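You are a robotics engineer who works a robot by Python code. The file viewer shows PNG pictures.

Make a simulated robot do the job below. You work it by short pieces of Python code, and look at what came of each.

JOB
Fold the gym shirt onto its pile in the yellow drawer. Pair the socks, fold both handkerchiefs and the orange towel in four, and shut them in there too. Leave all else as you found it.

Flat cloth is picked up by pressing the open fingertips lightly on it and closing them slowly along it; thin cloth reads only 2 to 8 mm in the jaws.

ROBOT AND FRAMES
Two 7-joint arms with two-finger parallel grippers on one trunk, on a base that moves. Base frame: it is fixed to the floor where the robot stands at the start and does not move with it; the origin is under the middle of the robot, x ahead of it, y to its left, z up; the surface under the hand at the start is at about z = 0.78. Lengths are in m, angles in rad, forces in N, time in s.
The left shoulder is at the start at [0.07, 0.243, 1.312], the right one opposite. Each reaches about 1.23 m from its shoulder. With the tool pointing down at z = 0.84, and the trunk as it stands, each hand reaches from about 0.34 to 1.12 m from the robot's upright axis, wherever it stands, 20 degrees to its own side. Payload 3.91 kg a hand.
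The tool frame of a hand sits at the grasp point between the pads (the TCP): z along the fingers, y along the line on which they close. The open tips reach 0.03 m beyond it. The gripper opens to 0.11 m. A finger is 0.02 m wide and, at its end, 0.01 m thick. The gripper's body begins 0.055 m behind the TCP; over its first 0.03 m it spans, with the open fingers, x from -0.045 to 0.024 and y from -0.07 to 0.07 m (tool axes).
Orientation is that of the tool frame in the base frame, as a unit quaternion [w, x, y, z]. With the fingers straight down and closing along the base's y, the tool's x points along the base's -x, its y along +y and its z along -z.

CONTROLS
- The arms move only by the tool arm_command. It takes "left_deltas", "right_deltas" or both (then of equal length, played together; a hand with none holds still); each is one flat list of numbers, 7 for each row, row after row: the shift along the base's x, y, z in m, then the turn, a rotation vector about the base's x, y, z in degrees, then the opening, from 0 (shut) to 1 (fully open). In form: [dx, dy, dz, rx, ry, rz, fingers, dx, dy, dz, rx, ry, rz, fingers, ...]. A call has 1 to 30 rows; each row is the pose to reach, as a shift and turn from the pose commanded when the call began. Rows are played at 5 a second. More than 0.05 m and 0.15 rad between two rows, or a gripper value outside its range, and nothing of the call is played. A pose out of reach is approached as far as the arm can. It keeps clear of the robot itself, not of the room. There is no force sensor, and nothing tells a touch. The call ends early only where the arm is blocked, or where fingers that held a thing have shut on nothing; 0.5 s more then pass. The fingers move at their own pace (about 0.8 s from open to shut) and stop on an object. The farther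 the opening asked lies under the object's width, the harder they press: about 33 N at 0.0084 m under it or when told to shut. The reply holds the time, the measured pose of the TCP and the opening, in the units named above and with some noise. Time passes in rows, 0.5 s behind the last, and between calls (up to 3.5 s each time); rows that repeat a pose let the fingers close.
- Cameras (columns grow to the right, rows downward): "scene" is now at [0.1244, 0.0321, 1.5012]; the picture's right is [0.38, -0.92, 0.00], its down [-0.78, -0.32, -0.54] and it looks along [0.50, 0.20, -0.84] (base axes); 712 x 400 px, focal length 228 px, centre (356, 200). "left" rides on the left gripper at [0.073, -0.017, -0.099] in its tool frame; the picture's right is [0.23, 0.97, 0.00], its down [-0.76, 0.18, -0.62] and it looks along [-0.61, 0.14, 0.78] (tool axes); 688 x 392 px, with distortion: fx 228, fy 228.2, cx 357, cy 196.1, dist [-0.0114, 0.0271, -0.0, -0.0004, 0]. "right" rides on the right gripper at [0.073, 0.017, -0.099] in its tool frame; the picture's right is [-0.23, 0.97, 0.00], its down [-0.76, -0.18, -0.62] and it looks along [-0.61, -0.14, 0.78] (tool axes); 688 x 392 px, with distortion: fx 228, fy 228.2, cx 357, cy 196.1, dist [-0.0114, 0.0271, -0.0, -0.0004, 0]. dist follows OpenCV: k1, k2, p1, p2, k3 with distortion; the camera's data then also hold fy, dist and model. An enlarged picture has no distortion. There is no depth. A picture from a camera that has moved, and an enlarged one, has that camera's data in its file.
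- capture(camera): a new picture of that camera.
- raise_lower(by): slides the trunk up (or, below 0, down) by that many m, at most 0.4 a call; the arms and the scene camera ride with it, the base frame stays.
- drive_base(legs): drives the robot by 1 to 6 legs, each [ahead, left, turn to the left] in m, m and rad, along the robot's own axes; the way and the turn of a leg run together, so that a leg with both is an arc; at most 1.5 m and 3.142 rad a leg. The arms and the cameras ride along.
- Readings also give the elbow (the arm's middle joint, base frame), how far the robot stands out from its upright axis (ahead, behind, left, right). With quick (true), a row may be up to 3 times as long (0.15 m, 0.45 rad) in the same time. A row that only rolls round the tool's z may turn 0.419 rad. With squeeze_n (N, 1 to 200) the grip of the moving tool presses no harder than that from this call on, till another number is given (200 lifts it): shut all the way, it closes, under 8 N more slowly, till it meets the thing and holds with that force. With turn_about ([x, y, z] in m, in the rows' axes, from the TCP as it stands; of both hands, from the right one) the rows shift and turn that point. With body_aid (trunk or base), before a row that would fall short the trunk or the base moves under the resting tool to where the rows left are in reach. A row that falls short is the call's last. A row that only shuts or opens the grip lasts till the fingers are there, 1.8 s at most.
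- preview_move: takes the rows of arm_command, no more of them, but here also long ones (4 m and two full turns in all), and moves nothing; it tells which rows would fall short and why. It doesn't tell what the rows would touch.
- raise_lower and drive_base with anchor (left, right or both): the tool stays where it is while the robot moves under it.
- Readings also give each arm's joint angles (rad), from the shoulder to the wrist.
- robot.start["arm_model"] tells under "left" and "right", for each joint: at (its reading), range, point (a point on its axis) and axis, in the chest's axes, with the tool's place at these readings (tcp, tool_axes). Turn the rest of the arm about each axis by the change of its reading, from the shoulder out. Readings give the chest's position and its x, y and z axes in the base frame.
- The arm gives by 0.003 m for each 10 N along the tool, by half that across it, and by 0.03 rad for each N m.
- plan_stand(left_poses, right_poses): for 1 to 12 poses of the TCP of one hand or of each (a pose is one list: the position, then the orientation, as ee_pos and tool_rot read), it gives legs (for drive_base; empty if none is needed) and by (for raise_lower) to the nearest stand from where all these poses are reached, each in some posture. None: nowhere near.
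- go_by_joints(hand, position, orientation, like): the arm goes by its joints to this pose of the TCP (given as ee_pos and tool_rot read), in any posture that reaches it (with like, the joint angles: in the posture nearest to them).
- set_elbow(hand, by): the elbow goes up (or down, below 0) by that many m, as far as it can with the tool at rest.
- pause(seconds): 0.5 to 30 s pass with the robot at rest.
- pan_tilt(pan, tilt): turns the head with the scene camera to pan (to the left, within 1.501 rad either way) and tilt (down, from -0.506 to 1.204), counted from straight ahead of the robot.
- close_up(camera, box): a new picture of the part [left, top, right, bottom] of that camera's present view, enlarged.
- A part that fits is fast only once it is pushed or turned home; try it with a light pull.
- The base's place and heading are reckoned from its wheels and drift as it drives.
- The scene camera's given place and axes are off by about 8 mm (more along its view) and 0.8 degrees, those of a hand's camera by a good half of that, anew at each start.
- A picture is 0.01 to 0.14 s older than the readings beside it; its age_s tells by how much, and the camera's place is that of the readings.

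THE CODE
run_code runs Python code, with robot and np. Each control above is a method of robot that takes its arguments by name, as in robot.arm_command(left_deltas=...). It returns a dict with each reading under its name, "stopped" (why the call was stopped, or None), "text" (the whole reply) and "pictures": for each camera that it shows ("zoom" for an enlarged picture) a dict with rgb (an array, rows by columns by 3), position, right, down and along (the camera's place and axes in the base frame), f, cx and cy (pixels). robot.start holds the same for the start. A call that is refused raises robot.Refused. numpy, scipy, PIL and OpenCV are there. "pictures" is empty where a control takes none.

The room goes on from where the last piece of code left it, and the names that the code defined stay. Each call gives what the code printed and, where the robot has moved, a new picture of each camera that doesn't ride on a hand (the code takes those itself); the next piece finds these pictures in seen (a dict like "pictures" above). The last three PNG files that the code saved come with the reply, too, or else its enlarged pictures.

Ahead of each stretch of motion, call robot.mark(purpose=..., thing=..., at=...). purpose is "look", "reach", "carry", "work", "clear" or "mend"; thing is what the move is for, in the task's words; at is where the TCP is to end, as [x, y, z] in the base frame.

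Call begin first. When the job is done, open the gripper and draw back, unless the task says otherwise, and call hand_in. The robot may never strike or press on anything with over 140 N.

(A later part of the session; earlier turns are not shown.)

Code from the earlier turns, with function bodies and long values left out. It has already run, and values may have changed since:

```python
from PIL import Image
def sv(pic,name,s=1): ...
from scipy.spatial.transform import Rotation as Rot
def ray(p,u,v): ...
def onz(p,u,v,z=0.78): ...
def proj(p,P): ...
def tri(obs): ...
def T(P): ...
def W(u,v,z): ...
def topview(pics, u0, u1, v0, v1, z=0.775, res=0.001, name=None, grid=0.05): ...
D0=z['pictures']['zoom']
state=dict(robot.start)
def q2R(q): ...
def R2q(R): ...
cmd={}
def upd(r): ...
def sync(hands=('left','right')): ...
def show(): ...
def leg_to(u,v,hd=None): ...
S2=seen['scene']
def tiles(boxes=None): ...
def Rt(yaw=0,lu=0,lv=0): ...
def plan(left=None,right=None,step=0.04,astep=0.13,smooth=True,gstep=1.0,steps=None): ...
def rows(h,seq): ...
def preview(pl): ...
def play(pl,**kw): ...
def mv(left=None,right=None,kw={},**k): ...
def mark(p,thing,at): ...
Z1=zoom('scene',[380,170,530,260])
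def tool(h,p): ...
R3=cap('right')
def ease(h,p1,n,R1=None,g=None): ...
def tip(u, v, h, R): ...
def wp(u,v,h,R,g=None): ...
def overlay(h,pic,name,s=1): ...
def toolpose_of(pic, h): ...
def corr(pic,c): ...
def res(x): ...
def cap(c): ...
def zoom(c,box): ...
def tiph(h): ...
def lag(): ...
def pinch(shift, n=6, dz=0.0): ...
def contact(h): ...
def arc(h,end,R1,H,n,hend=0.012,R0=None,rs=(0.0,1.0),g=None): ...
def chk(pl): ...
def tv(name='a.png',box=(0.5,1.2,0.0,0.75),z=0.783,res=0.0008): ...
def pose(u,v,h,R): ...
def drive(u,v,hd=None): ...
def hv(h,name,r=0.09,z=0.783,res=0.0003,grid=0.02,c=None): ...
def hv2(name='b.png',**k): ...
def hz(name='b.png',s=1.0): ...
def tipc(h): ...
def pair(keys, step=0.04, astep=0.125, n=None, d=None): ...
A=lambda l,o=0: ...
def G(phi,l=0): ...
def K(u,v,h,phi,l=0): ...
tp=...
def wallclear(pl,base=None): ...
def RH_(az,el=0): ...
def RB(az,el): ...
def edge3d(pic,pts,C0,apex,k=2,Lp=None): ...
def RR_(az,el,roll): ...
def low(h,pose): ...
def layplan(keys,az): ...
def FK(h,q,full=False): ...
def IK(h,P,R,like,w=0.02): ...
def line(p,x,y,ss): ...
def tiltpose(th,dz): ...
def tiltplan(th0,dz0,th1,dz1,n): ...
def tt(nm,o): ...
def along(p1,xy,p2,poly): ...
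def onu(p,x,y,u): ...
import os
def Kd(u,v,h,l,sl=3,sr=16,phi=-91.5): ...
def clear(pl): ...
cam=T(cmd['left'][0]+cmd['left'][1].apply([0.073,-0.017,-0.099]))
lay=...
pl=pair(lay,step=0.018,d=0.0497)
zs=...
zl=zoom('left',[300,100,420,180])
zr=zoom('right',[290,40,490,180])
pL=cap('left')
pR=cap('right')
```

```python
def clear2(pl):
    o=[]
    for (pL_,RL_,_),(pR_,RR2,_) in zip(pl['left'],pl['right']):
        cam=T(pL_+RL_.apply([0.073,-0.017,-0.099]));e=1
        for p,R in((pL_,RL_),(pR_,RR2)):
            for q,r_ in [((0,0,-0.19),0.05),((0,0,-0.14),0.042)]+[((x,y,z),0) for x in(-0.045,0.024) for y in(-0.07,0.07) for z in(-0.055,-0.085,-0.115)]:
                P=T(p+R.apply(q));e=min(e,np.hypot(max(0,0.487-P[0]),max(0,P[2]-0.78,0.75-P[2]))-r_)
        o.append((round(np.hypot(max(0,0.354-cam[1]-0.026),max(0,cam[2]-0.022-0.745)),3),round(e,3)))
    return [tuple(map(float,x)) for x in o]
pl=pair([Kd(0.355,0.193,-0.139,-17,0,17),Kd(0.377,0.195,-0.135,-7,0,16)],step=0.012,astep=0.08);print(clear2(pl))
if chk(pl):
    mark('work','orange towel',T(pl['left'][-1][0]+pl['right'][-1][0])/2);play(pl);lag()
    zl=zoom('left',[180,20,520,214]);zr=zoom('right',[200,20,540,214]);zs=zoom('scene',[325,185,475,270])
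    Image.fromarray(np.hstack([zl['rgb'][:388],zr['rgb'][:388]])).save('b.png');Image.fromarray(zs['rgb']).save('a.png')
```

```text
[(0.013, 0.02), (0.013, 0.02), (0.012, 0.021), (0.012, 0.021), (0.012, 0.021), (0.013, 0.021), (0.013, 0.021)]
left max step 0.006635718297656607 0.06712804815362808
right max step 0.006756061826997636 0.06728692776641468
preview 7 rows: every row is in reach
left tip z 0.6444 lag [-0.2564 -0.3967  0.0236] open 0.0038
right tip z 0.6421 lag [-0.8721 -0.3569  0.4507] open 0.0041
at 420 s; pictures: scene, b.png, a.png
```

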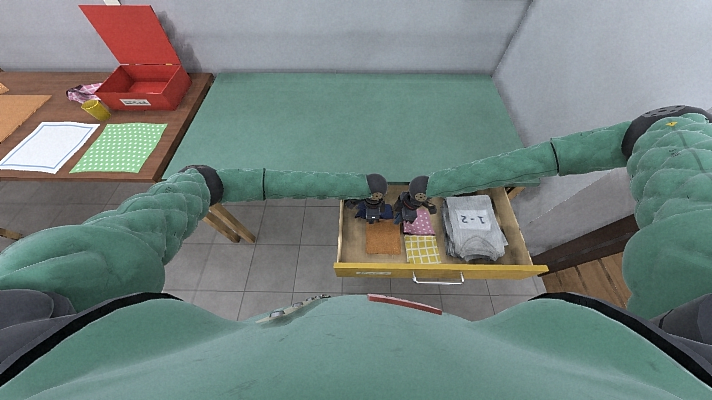

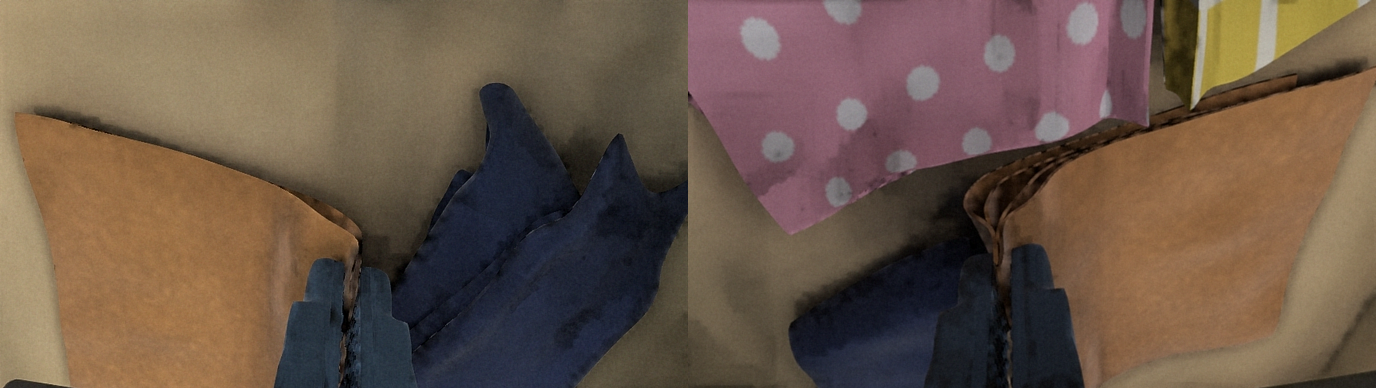

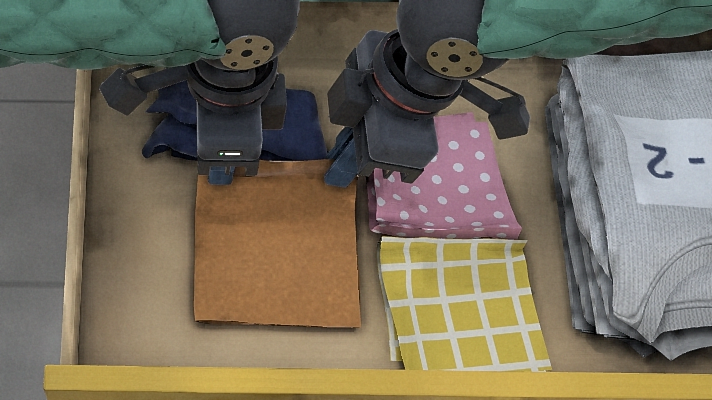

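```python
zl=zoom('left',[160,30,400,180]);zr=zoom('right',[310,20,570,180]);pL=cap('left');pR=cap('right')
topview([pL,zl],0.18,0.44,0.08,0.32,z=0.619,res=0.0004,name='_l.png',grid=0.02);topview([pR,zr],0.18,0.44,0.08,0.32,z=0.619,res=0.0004,name='_r.png',grid=0.02)
Image.fromarray(np.hstack([np.array(Image.open('_l.png')),np.array(Image.open('_r.png'))])).save('c.png');os.remove('_l.png');os.remove('_r.png')
Image.fromarray(np.hstack([zoom('left',[170,50,290,118])['rgb'],zoom('right',[440,25,560,93])['rgb']])).save('b.png')
Image.fromarray(zoom('scene',[355,215,415,260])['rgb']).save('a.png')
```

```text
at 420 s; pictures: c.png, b.png, a.png
```

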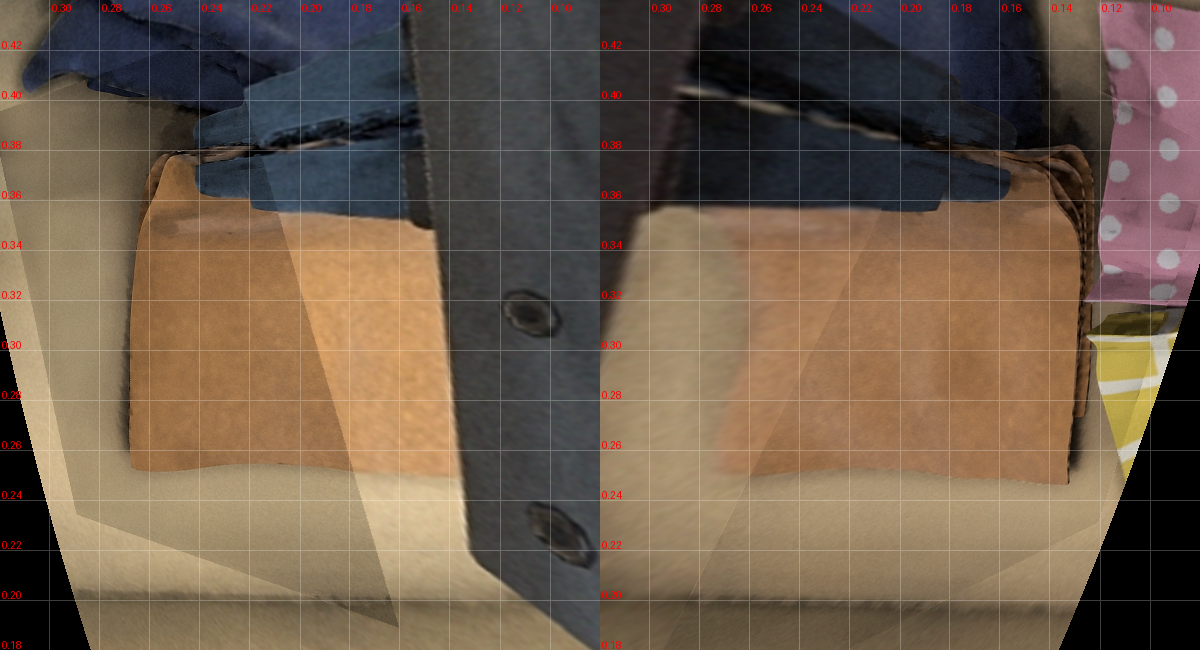

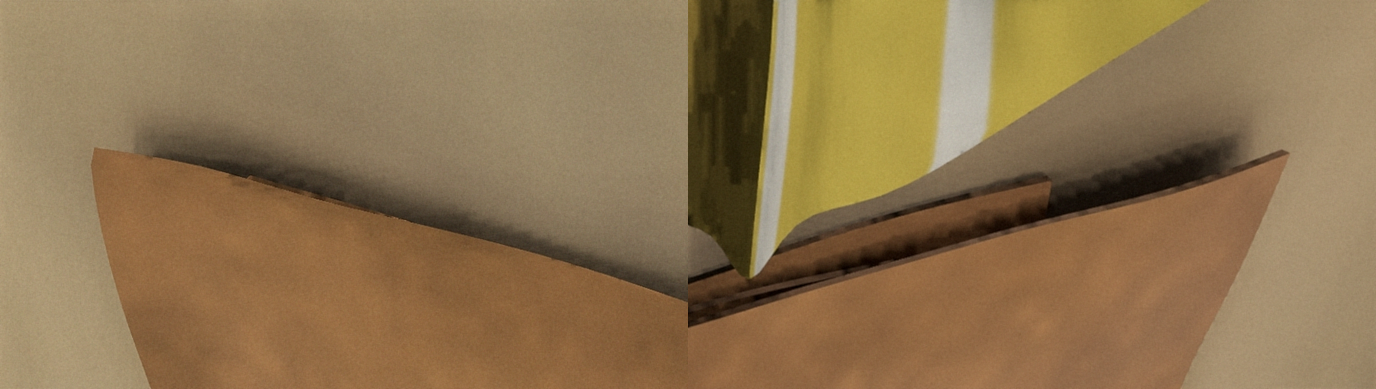

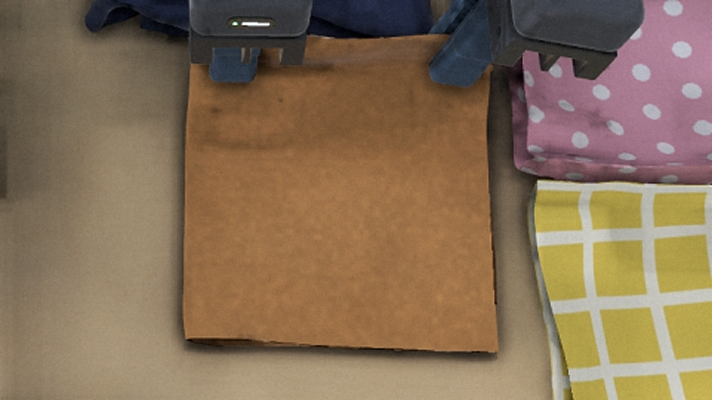

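```python
a,b=tipc('left'),tipc('right');print(a,b)
def OL(l,s=0): return G(-91.5,l)*Rt(0,s)
def OR(l,s=16): return G(-91.5,l)*Rt(180,-s)
L1=[tp(a[0]+0.002,a[1],-0.133,OL(-5),0.02)];R1=[tp(b[0]+0.002,b[1],-0.132,OR(-5),0.02)]
L2=[tp(a[0]+0.038,a[1],-0.127,OL(11),0.02),tp(a[0]+0.043,a[1],-0.10,OL(15),0.02),tp(0.39,0.255,-0.02,OL(17),0.025),tp(0.38,0.33,0.07,OL(18,5),0.035),tp(0.38,0.42,0.10,OL(18,5),0.04)]
R2=[tp(b[0]+0.038,b[1],-0.126,OR(11),0.02),tp(b[0]+0.043,b[1],-0.10,OR(15),0.02),tp(0.39,0.135,-0.02,OR(22,13),0.025),tp(0.365,0.09,0.03,Rt(89,36,5),0.035),tp(0.33,0.05,0.04,Rt(88.5,50),0.04)]
pa=plan(L1+L2,R1+R2,steps=[0.01,0.015,0.02,0.035,0.035,0.035],astep=0.11);print(clear2(pa))
if chk(pa):
    mark('clear','orange towel',R2[-1][0]);play(plan(L1,R1,step=0.01,gstep=0.08))
    play(plan(L2,R2,steps=[0.014,0.02,0.035,0.035,0.035],astep=0.11));show()
    tv('a.png',box=(0.08,0.56,-0.34,0.46),z=0.62,res=0.0007)
    Image.fromarray(zoom('scene',[340,195,440,255])['rgb']).save('b.png')
    Image.fromarray(np.hstack([cap('left')['rgb'],cap('right')['rgb']])).save('c.png')
```

```text
[ 0.3783  0.2447 -0.135 ] [ 0.3757  0.1453 -0.135 ]
[(0.015, 0.027), (0.014, 0.021), (0.014, 0.018), (0.029, 0.019), (0.055, 0.032), (0.087, 0.07), (0.118, 0.105), (0.145, 0.132), (0.171, 0.156), (0.191, 0.175), (0.206, 0.192), (0.217, 0.204), (0.225, 0.211)]
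left max step 0.03770939892130768 0.10820274097045726
right max step 0.039447380097558646 0.10820274097045723
preview 13 rows: every row is in reach
left tcp [0.3698 0.4219 0.9086] cmd [0.3708 0.4226 0.9084] open 0.0385 elbow [0.2662 0.9358 1.126 ] q [ 1.06  0.86 -1.6   2.39  0.73 -1.44 -0.03]
right tcp [0.3053 0.0492 0.8395] cmd [0.307  0.05   0.8393] open 0.0412 elbow [ 0.1413 -0.4065  1.165 ] q [ 1.06  1.12 -2.1   2.46 -0.3  -1.36  0.32]
base [-0.1418  0.3098] -0.5108713128194 chest z 1.3137 t 426.0 stopped None
at 426 s; pictures: scene, a.png, b.png, c.png
```

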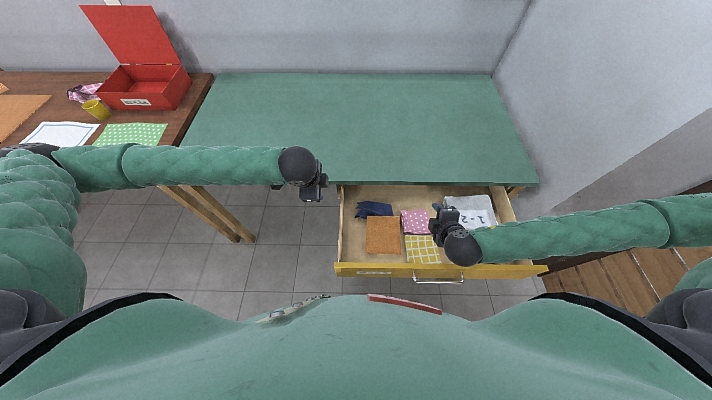

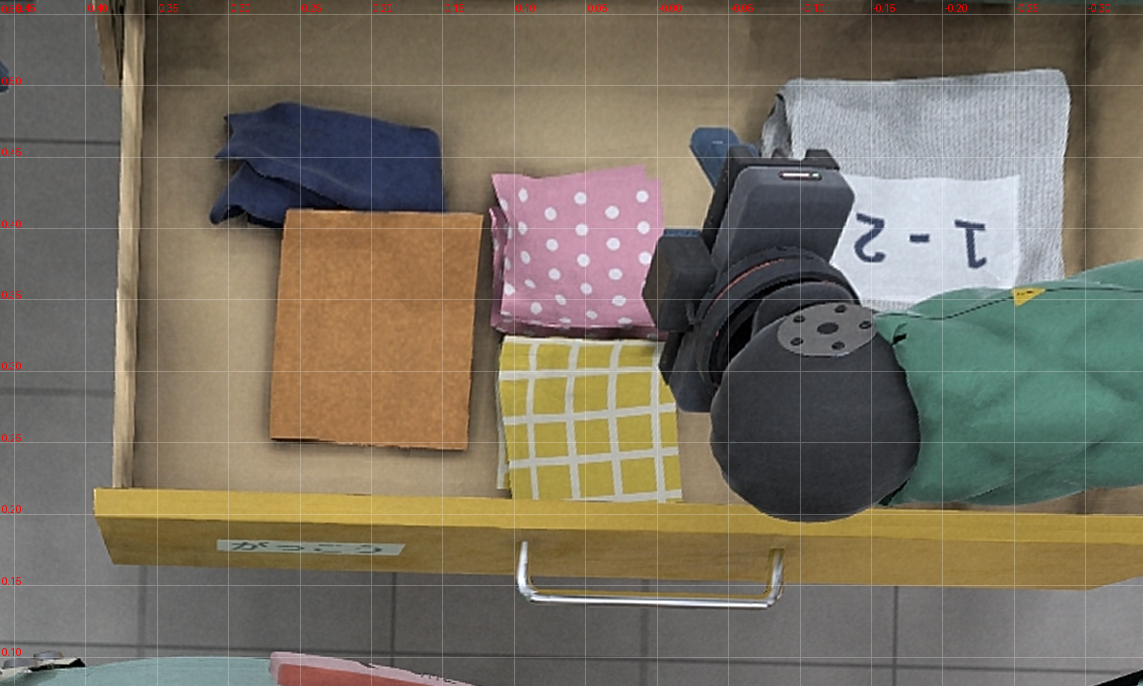

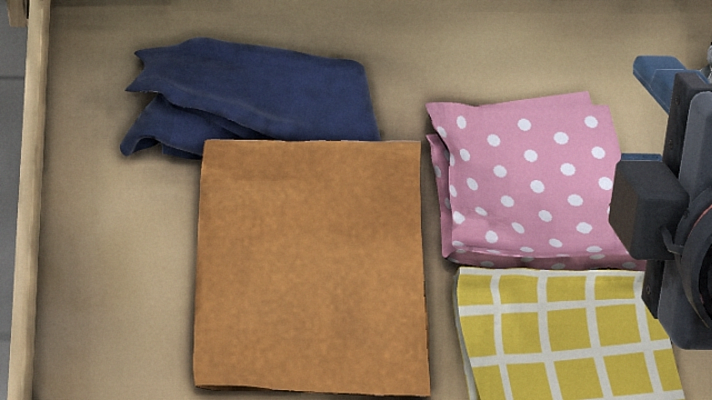

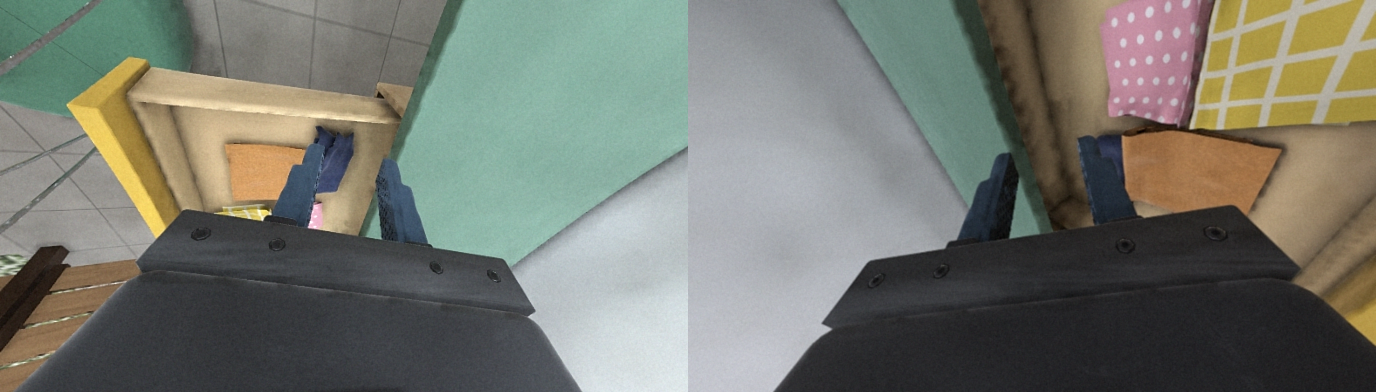

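```python
zr=zoom('right',[380,0,688,175]);Image.fromarray(zr['rgb']).resize((1376,778),Image.BICUBIC).save('a.png')
zs=zoom('scene',[400,255,480,300]);Image.fromarray(zs['rgb']).save('b.png')
zl=zoom('left',[190,110,370,235]);Image.fromarray(zl['rgb']).save('c.png')
```

```text
at 426 s; pictures: a.png, b.png, c.png
```

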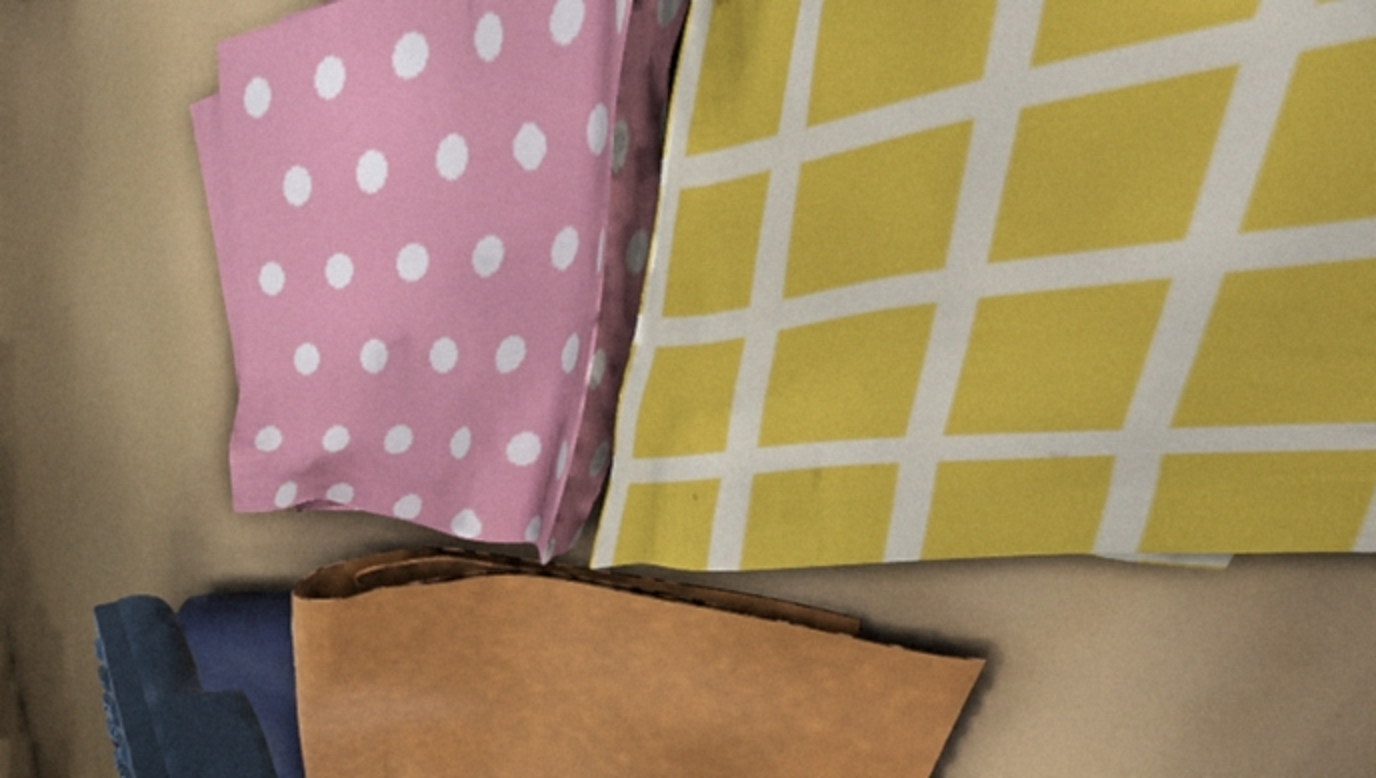

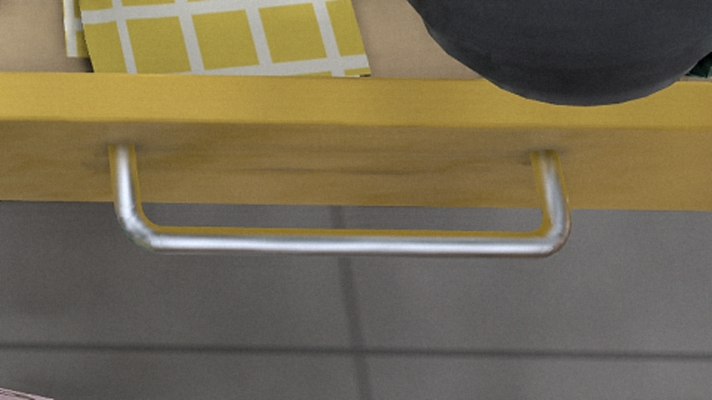

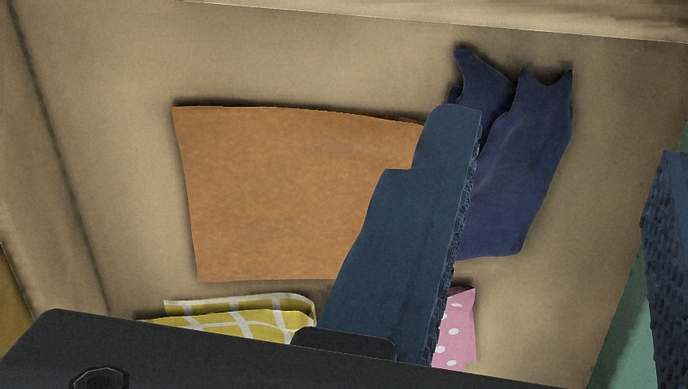

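```python
def atz(p,x,y,z):
    o,d=ray(p,x,y);return T(o+d*(z-o[2])/d[2])
hl,hr=atz(zs,170,241,0.708),atz(zs,530,245,0.708);hc=(atz(zs,125,215,0.708)+atz(zs,556,215,0.708))/2
print(hl,hr,hc,'panel top',atz(zs,5,119,0.755),atz(zs,705,127,0.755),'post roots',atz(zs,123,146,0.708),atz(zs,544,152,0.708))
zw=zoom('scene',[320,165,560,300]);Image.fromarray(zw['rgb']).save('a.png')
hb=np.array([(hl[0]+hr[0])/2,hc[1],0.708]);print('bar',hb)
Rh=Rot.from_rotvec([0,0,np.radians(-1.5)])*Rt(90,68)
R_=[tp(0.25,0.045,0.035,Rt(88.5,63),0.041),tp(0.14,0.04,0.025,Rh,0.041),tp(0.095,hb[1],-0.02,Rh,0.041),tp(0.09,hb[1],-0.055,Rh,0.041),((hb[0]-0.012,hb[1],0.712),Rh,0.041)]
pl=plan(None,R_,steps=[0.035,0.035,0.03,0.02,0.016]);chk(pl);print(wallclear(pl))
for p,R,_ in pl['right']:
    print(np.round(T(p+0.03*R.apply([0,0,1])),3),np.round([T(p+R.apply(q)) for q in((0,-0.07,-0.055),(0,0.07,-0.055),(0,-0.035,0.03),(0,0.035,0.03))],3)[:,[0,2]].tolist())
```

```text
[0.1259 0.1019 0.708 ] [ 0.1228 -0.0312  0.708 ] [0.1344 0.037  0.708 ] panel top [0.1603 0.1672 0.755 ] [ 0.1543 -0.0831  0.755 ] post roots [0.1606 0.1146 0.708 ] [ 0.1563 -0.0445  0.708 ]
bar [0.1244 0.037  0.708 ]
right max step 0.03759489048173429 0.09380465912286166
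preview 13 rows: every row is in reach
[0.327 0.374 0.423 0.487 0.579 0.609 0.625 0.633 0.635 0.635 0.628 0.616 0.599]
[0.297 0.048 0.818] [[0.267, 0.924], [0.187, 0.808], [0.317, 0.846], [0.277, 0.789]]
[0.264 0.046 0.816] [[0.224, 0.918], [0.156, 0.796], [0.281, 0.846], [0.247, 0.785]]
[0.229 0.044 0.813] [[0.184, 0.914], [0.122, 0.788], [0.245, 0.845], [0.214, 0.782]]
[0.192 0.042 0.811] [[0.144, 0.91], [0.086, 0.783], [0.207, 0.843], [0.178, 0.779]]
[0.158 0.041 0.808] [[0.107, 0.906], [0.052, 0.777], [0.171, 0.84], [0.144, 0.776]]
[0.13  0.039 0.801] [[0.077, 0.897], [0.025, 0.767], [0.143, 0.833], [0.117, 0.768]]
[0.105 0.038 0.778] [[0.052, 0.875], [-0.0, 0.745], [0.118, 0.81], [0.092, 0.745]]
[0.094 0.037 0.755] [[0.041, 0.851], [-0.011, 0.721], [0.107, 0.787], [0.081, 0.722]]
[0.091 0.037 0.733] [[0.038, 0.83], [-0.014, 0.7], [0.104, 0.765], [0.077, 0.7]]
[0.091 0.037 0.72 ] [[0.039, 0.817], [-0.014, 0.687], [0.104, 0.752], [0.078, 0.687]]
[0.1   0.037 0.71 ] [[0.048, 0.807], [-0.005, 0.677], [0.113, 0.743], [0.087, 0.678]]
[0.117 0.037 0.703] [[0.064, 0.8], [0.012, 0.67], [0.13, 0.736], [0.104, 0.671]]
[0.14  0.036 0.701] [[0.088, 0.798], [0.035, 0.668], [0.153, 0.733], [0.127, 0.668]]
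at 426 s; pictures: scene, a.png
```

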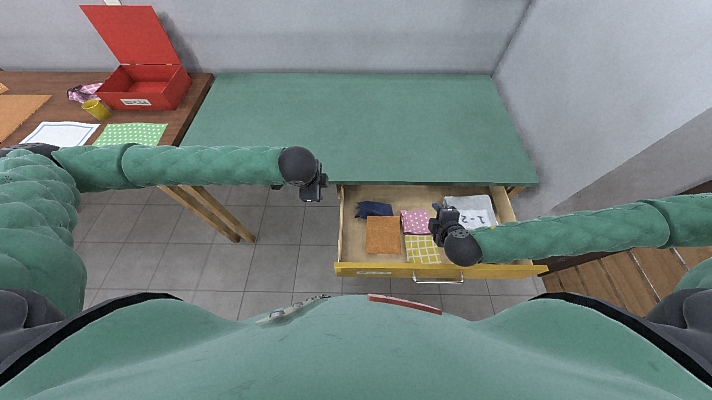

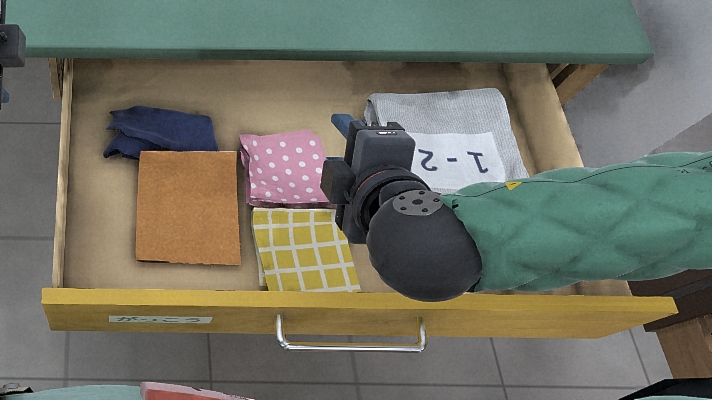

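```python
pL=cap('left');sc=cap('scene')
topview([pL],-1.2,0.8,-1.6,0.4,z=0.0,res=0.003,name='_l.png',grid=0.2);topview([sc],-1.2,0.8,-1.6,0.4,z=0.0,res=0.003,name='_r.png',grid=0.2)
Image.fromarray(np.hstack([np.array(Image.open('_l.png')),np.array(Image.open('_r.png'))])).save('a.png');os.remove('_l.png');os.remove('_r.png')
q=np.array(state['right_joint angles'])
for p,R,_ in pl['right']:
    q,e=IK('right',p,R,q);print(np.round(q,2),round(e,3),np.round(T(FK('right',q,True)[2][3]),3))
```

```text
[ 0.99  1.12 -2.13  2.47 -0.49 -1.43  0.36] 0.0 [ 0.131 -0.409  1.146]
[ 0.91  1.11 -2.18  2.47 -0.69 -1.51  0.4 ] 0.0 [ 0.118 -0.408  1.129]
[ 0.84  1.1  -2.22  2.47 -0.83 -1.58  0.41] 0.0 [ 0.106 -0.406  1.113]
[ 0.78  1.09 -2.26  2.47 -0.93 -1.65  0.42] 0.0 [ 0.095 -0.404  1.098]
[ 0.71  1.08 -2.29  2.46 -1.03 -1.72  0.42] 0.0 [ 0.085 -0.4    1.082]
[ 0.66  1.06 -2.32  2.44 -1.1  -1.77  0.42] 0.0 [ 0.077 -0.395  1.067]
[ 0.61  1.03 -2.33  2.39 -1.14 -1.8   0.45] 0.0 [ 0.071 -0.388  1.05 ]
[ 0.58  1.01 -2.33  2.34 -1.15 -1.81  0.48] 0.0 [ 0.07  -0.38   1.037]
[ 0.57  0.99 -2.32  2.29 -1.14 -1.81  0.51] 0.0 [ 0.071 -0.373  1.026]
[ 0.56  0.97 -2.32  2.26 -1.13 -1.8   0.53] 0.0 [ 0.073 -0.369  1.02 ]
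[ 0.57  0.97 -2.31  2.24 -1.11 -1.79  0.54] 0.0 [ 0.077 -0.366  1.019]
[ 0.59  0.97 -2.29  2.23 -1.08 -1.76  0.55] 0.0 [ 0.083 -0.366  1.021]
[ 0.62  0.97 -2.28  2.22 -1.05 -1.73  0.56] 0.0 [ 0.091 -0.367  1.028]
at 426 s; pictures: a.png
```

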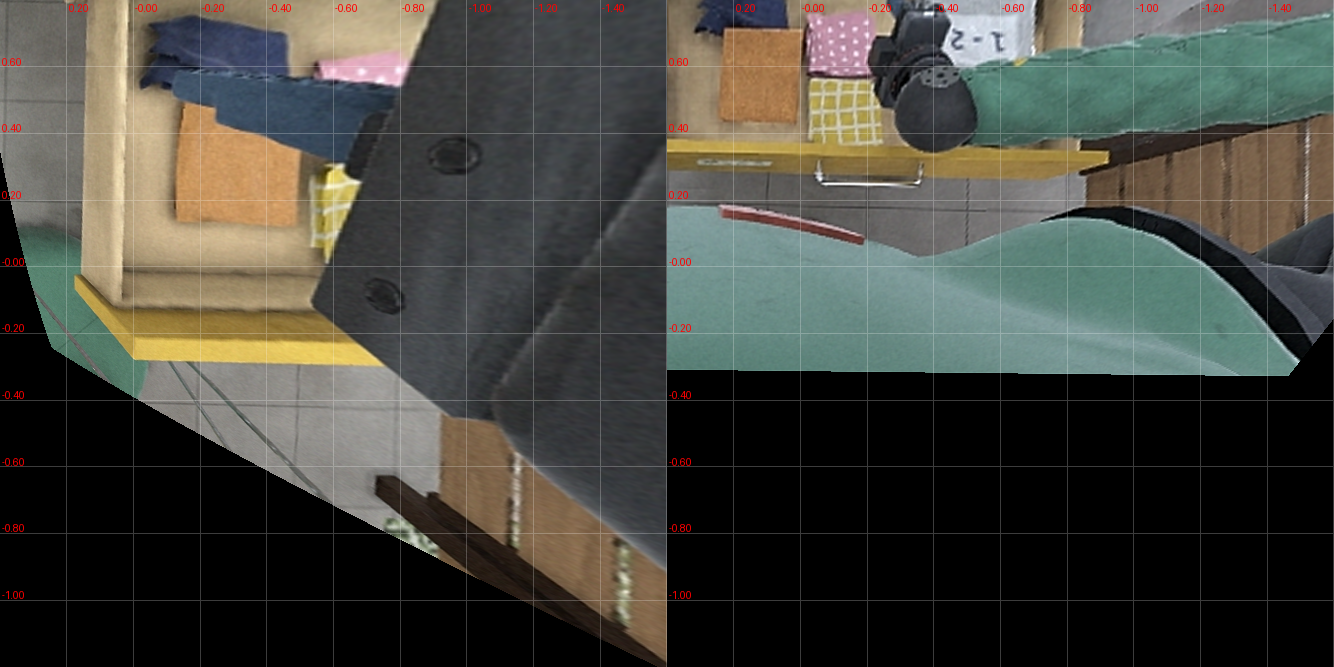

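```python
R_=[tp(0.25,0.045,0.036,Rt(88.5,63),0.041),tp(0.14,0.04,0.027,Rh,0.041),tp(0.097,hb[1],-0.02,Rh,0.041),tp(0.093,hb[1],-0.055,Rh,0.041),((hb[0]-0.015,hb[1],0.7135),Rh,0.041)]
pl=plan(None,R_,steps=[0.035,0.035,0.03,0.02,0.014])
if chk(pl):
    mark('reach','yellow drawer',R_[-1][0]);play(pl);show()
    Image.fromarray(zoom('right',[220,40,500,200])['rgb']).save('a.png');Image.fromarray(zoom('scene',[330,180,560,310])['rgb']).save('b.png')
```

```text
right max step 0.03520516511268159 0.08760156128223319
preview 14 rows: every row is in reach
left tcp [0.3695 0.422  0.909 ] cmd [0.3708 0.4226 0.9084] open 0.0385 elbow [0.2662 0.9358 1.127 ] q [ 1.06  0.86 -1.6   2.38  0.73 -1.44 -0.03]
right tcp [0.1072 0.0369 0.7142] cmd [0.1094 0.037  0.7135] open 0.0412 elbow [ 0.0213 -0.3845  1.031 ] q [ 0.4   1.04 -2.03  2.22 -1.13 -1.61  0.5 ]
base [-0.1417  0.3098] -0.5108713128194 chest z 1.3152 t 429.4 stopped None
at 429 s; pictures: scene, a.png, b.png
```

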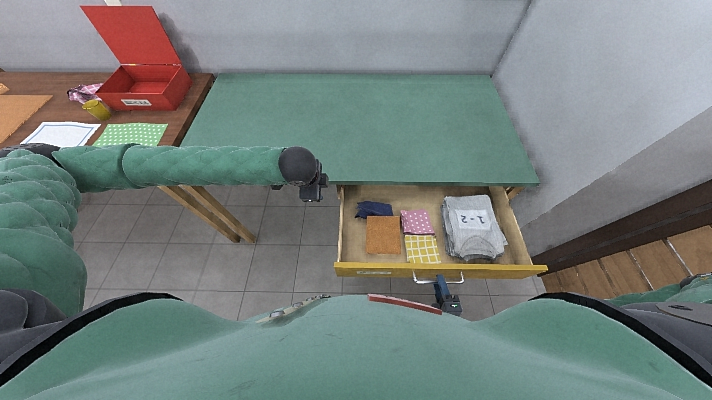

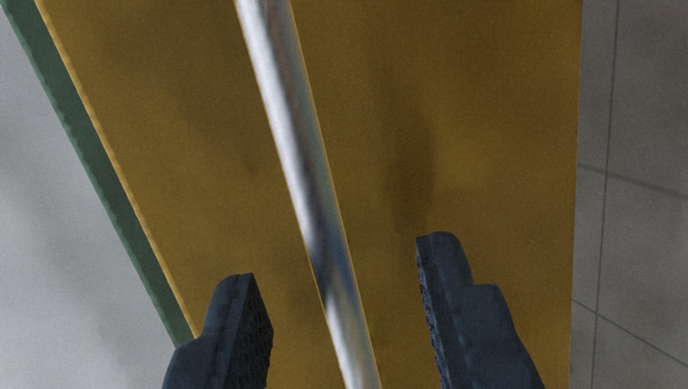

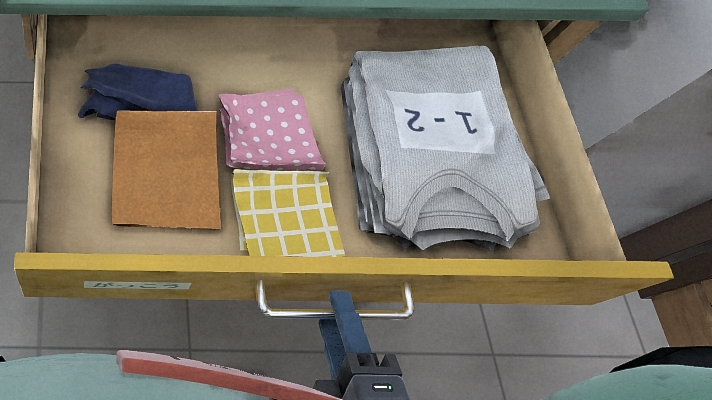

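```python
p0=T(cmd['right'][0]);dd=np.array([np.cos(np.radians(-1.4)),np.sin(np.radians(-1.4)),0])
mark('work','yellow drawer',tuple(p0+0.333*dd))
P0,R0_,g0=cmd['right'];play({'right':[(P0,R0_,0.0)]});print(state['right_opening'])
pl={'right':ease('right',tuple(p0+0.333*dd),18)}
if 0.006<state['right_opening']<0.02 and chk(pl):
    play(pl);lag();show()
    Image.fromarray(zoom('scene',[320,150,560,285])['rgb']).save('b.png');Image.fromarray(cap('right')['rgb']).save('a.png');Image.fromarray(cap('left')['rgb']).save('c.png')
```

```text
0.0098
right max step 0.0289124215815439 0.0
preview 18 rows: every row is in reach
left tip z 0.8726 lag [-1.1787 -0.8272  0.1557] open 0.0385
right tip z 0.6953 lag [-7.183  -0.8614  0.5   ] open 0.0098
left tcp [0.3697 0.4218 0.9086] cmd [0.3708 0.4226 0.9084] open 0.0385 elbow [0.2662 0.9358 1.127 ] q [ 1.06  0.86 -1.6   2.39  0.73 -1.44 -0.03]
right tcp [0.4351 0.028  0.714 ] cmd [0.4423 0.0288 0.7135] open 0.0098 elbow [ 0.1383 -0.365   1.066 ] q [ 0.75  0.98 -1.8   2.   -0.67 -1.2   0.45]
base [-0.1417  0.3098] -0.5108713128194 chest z 1.3144 t 433.9 stopped None
at 434 s; pictures: scene, b.png, a.png, c.png
```

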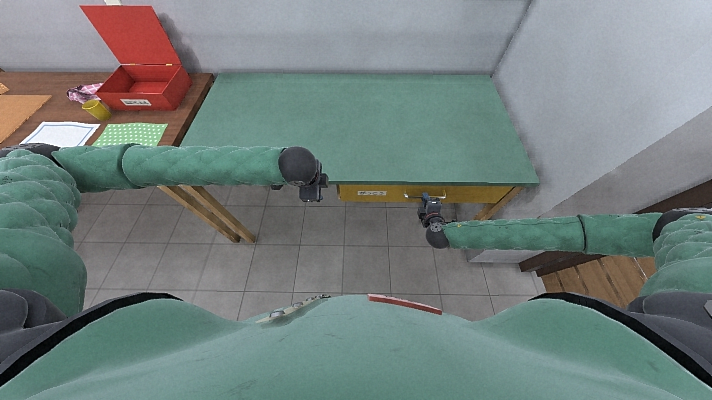

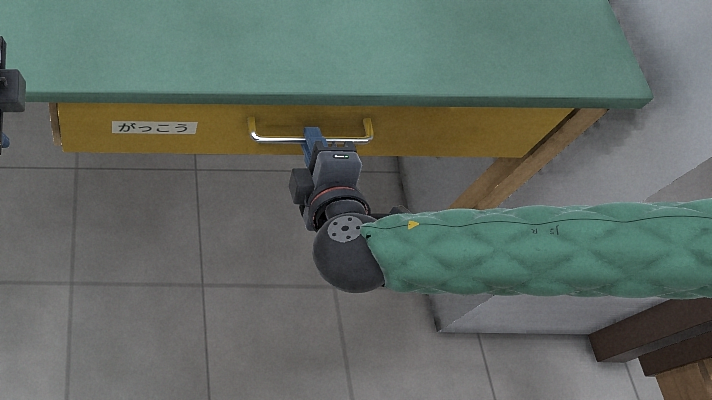

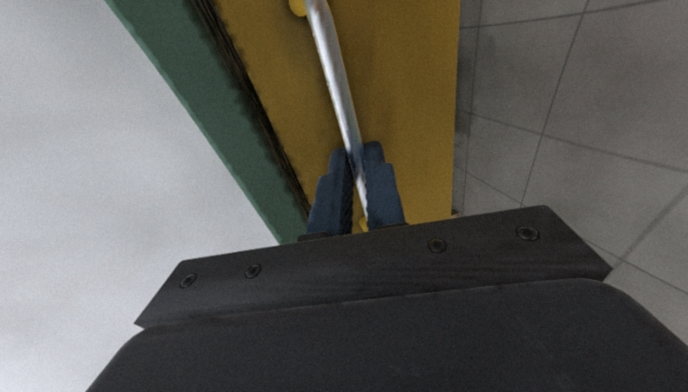

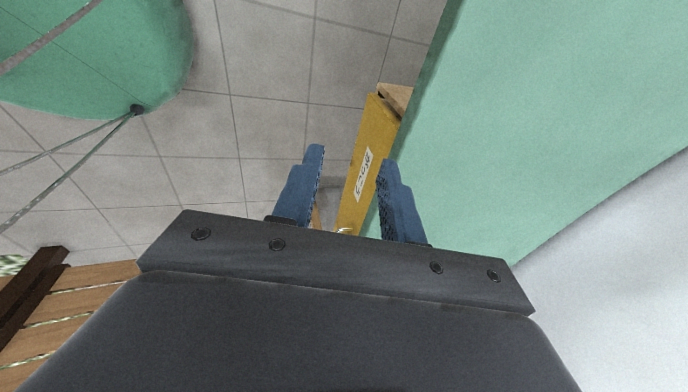

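```python
zl=zoom('left',[345,65,445,135]);Image.fromarray(zl['rgb']).save('a.png')
zs=zoom('scene',[320,172,380,212]);Image.fromarray(zs['rgb']).save('b.png')
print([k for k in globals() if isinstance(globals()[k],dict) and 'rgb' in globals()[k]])
Image.fromarray(robot.start['pictures']['scene']['rgb']).save('c.png')
```

```text
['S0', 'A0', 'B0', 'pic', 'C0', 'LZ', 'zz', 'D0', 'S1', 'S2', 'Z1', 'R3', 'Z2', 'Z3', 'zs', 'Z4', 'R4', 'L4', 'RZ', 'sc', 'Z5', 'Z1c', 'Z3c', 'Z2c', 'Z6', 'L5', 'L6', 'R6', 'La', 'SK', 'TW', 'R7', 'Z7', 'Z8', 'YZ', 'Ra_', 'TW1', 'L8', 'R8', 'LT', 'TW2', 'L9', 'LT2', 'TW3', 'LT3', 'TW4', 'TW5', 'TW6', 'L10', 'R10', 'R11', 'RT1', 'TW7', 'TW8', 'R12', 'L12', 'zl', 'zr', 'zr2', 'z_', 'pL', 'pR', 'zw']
at 434 s; pictures: a.png, b.png, c.png
```

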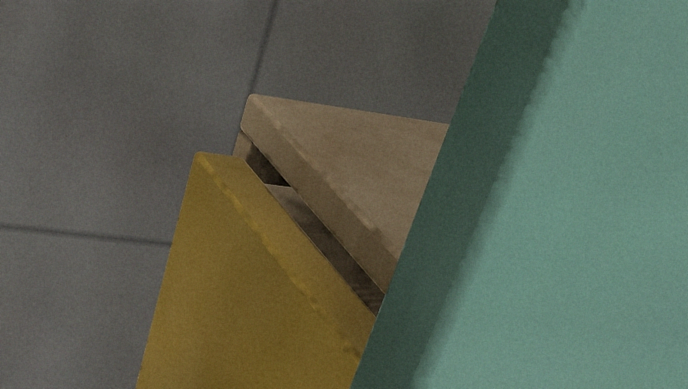

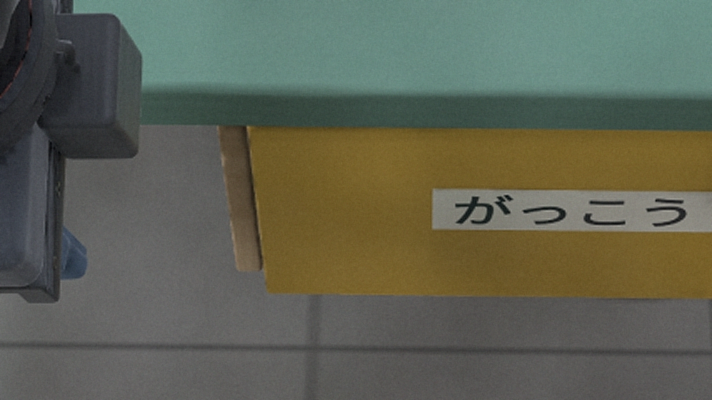

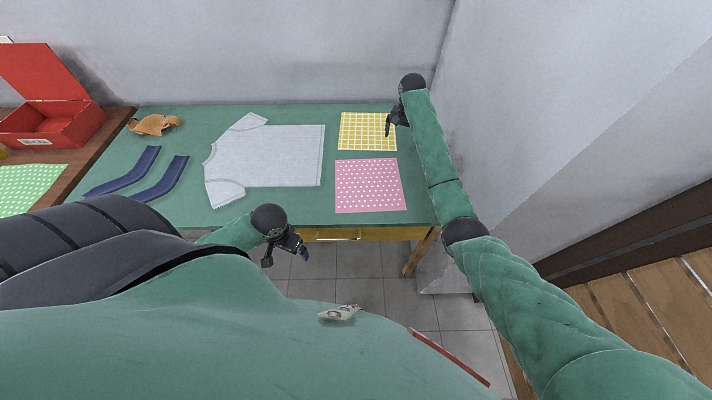

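```python
tt('panel front corner',[(zl,197,152),(zs,267,293)]);tt('housing front corner',[(zl,248,95),(zs,237,270)])
for nm,xy in(('panel front',(199,152)),('panel back',(240,157)),('housing outer',(250,95)),('housing inner',(241,128))): print(nm,atz(zl,*xy,0.60))
for k in('D0','S1','S2','Z1','Z2','Z3','A0','B0','C0','R3','LZ'):
    p=globals()[k];print(k,p['rgb'].shape,np.round(T(p['position']),3),round(float(p['f']),0),np.round(T(p['along']),2))
Image.fromarray(D0['rgb']).save('a.png')
```

```text
panel front corner [ 0.4962  0.3727 -0.1733] [0.0019 0.0019]
housing front corner [ 0.5148  0.3877 -0.1852] [0.0014 0.0014]
panel front [0.5018 0.3696 0.6   ]
panel back [0.5166 0.3694 0.6   ]
housing outer [0.5146 0.3888 0.6   ]
housing inner [0.5144 0.3785 0.6   ]
D0 (400, 712, 3) [ 0.127 -0.02   1.501] 456.0 [ 0.54 -0.01 -0.84]
S1 (400, 712, 3) [0.112 0.049 1.522] 228.0 [ 0.48  0.55 -0.68]
S2 (400, 712, 3) [0.123 0.341 1.498] 228.0 [ 0.5  -0.   -0.87]
Z1 (400, 712, 3) [0.12  0.337 1.498] 1013.0 [ 0.5   0.   -0.87]
Z2 (400, 712, 3) [0.119 0.337 1.498] 580.0 [ 0.5   0.   -0.87]
Z3 (400, 712, 3) [0.119 0.337 1.498] 1013.0 [ 0.5   0.   -0.87]
A0 (400, 712, 3) [ 0.127 -0.02   1.501] 570.0 [ 0.54 -0.01 -0.84]
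B0 (400, 712, 3) [ 0.127 -0.02   1.501] 434.0 [ 0.54 -0.01 -0.84]
C0 (400, 712, 3) [ 0.127 -0.02   1.501] 1353.0 [ 0.54 -0.01 -0.84]
R3 (392, 688, 3) [ 0.354 -0.035  0.728] 228.0 [ 0.78  0.61 -0.13]
LZ (389, 688, 3) [0.357 0.26  1.194] 886.0 [ 0.34 -0.61 -0.72]
at 434 s; pictures: a.png
```

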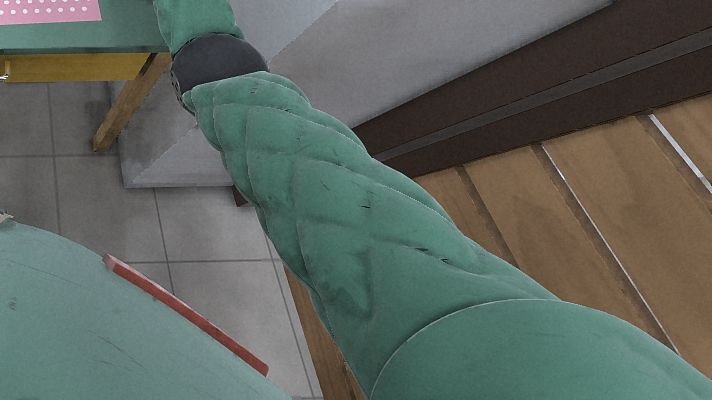

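```python
zn=zoom('scene',[320,165,480,225])
topview([S2,Z1],0.44,0.6,-0.1,0.42,z=0.6,res=0.0005,name='_l.png',grid=0.02);topview([cap('scene'),zn],0.44,0.6,-0.1,0.42,z=0.6,res=0.0005,name='_r.png',grid=0.02)
Image.fromarray(np.vstack([np.array(Image.open('_l.png')),np.array(Image.open('_r.png'))])).save('a.png');os.remove('_l.png');os.remove('_r.png')
Image.fromarray(np.hstack([R3['rgb'],cap('right')['rgb']])).save('b.png')
```

```text
at 434 s; pictures: a.png, b.png
```

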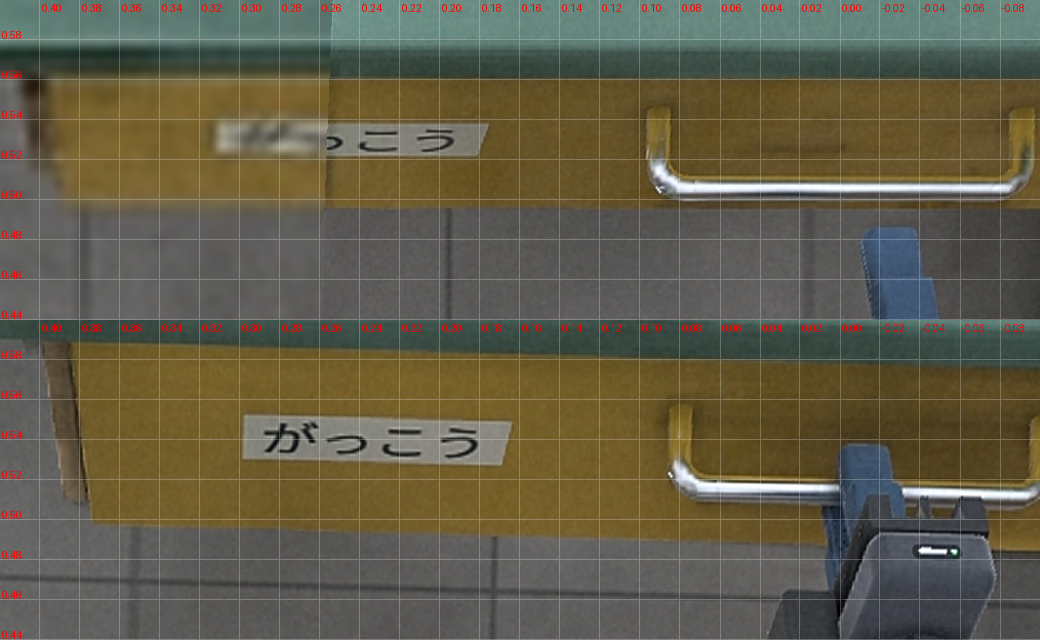

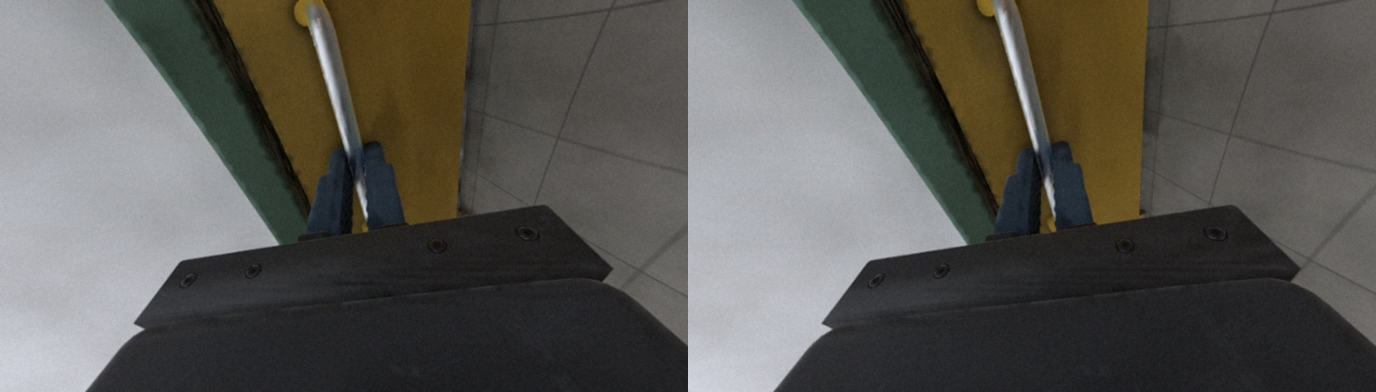

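```python
p0=T(cmd['right'][0]);P0,R0_,g0=cmd['right']
mark('clear','yellow drawer',(0.27,0.03,0.75))
play({'right':[(P0-W(0.006,0,0),R0_,0.045/0.11)]*2})
pl=plan(None,[((0.385,p0[1],0.717),Rh,0.045),((0.27,0.03,0.75),Rt(88.5,58),0.08)],steps=[0.022,0.035])
if chk(pl): play(pl)
show()
Image.fromarray(zoom('scene',[320,150,560,285])['rgb']).save('b.png');Image.fromarray(zoom('left',[345,65,445,135])['rgb']).save('a.png')
Image.fromarray(zoom('scene',[0,0,280,200])['rgb']).save('c.png')
```

```text
right max step 0.03937992359517368 0.04956409622025834
preview 6 rows: every row is in reach
left tcp [0.3696 0.4222 0.9086] cmd [0.3708 0.4226 0.9084] open 0.0385 elbow [0.2662 0.9358 1.127 ] q [ 1.06  0.86 -1.6   2.39  0.73 -1.44 -0.03]
right tcp [0.2679 0.0296 0.7504] cmd [0.27 0.03 0.75] open 0.08 elbow [ 0.0718 -0.4061  1.094 ] q [ 0.65  1.12 -1.89  2.29 -0.67 -1.31  0.38]
base [-0.1417  0.3098] -0.5108713128194 chest z 1.3141 t 436.5 stopped None
at 436 s; pictures: scene, b.png, a.png, c.png
```

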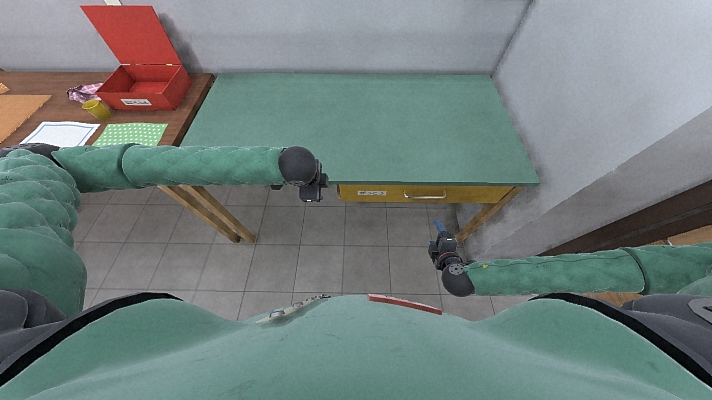

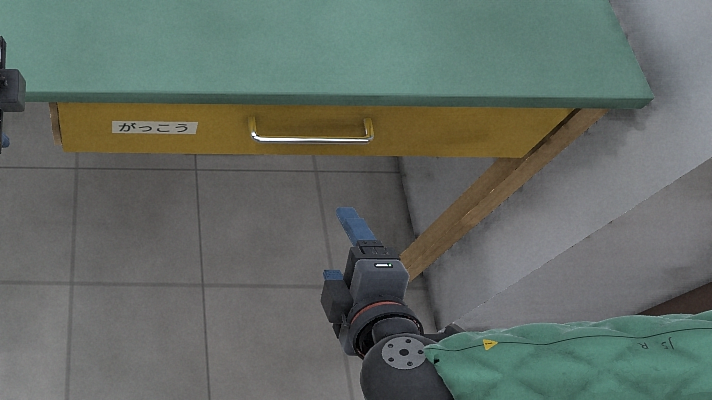

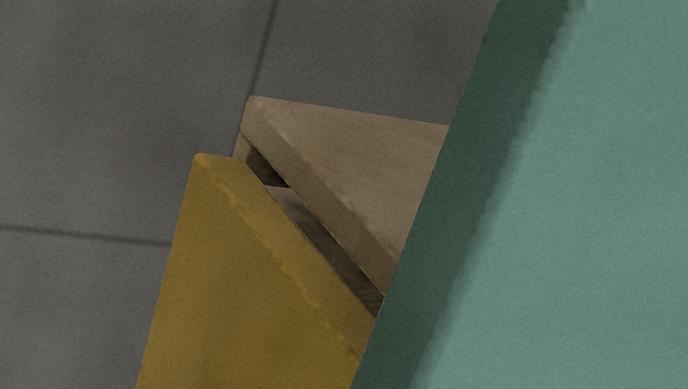

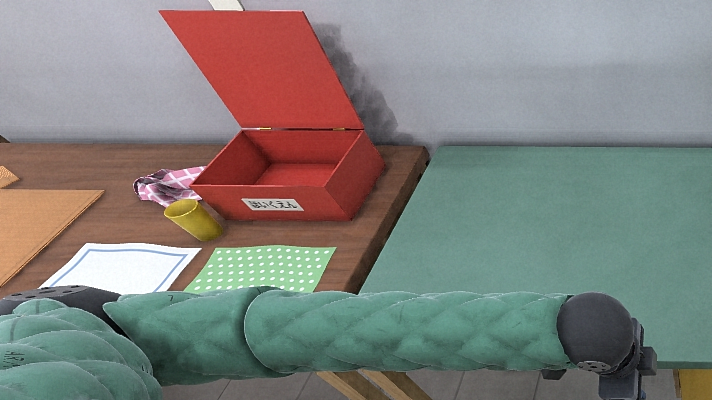

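Request:
hand_in()

```text
Handed in.
```

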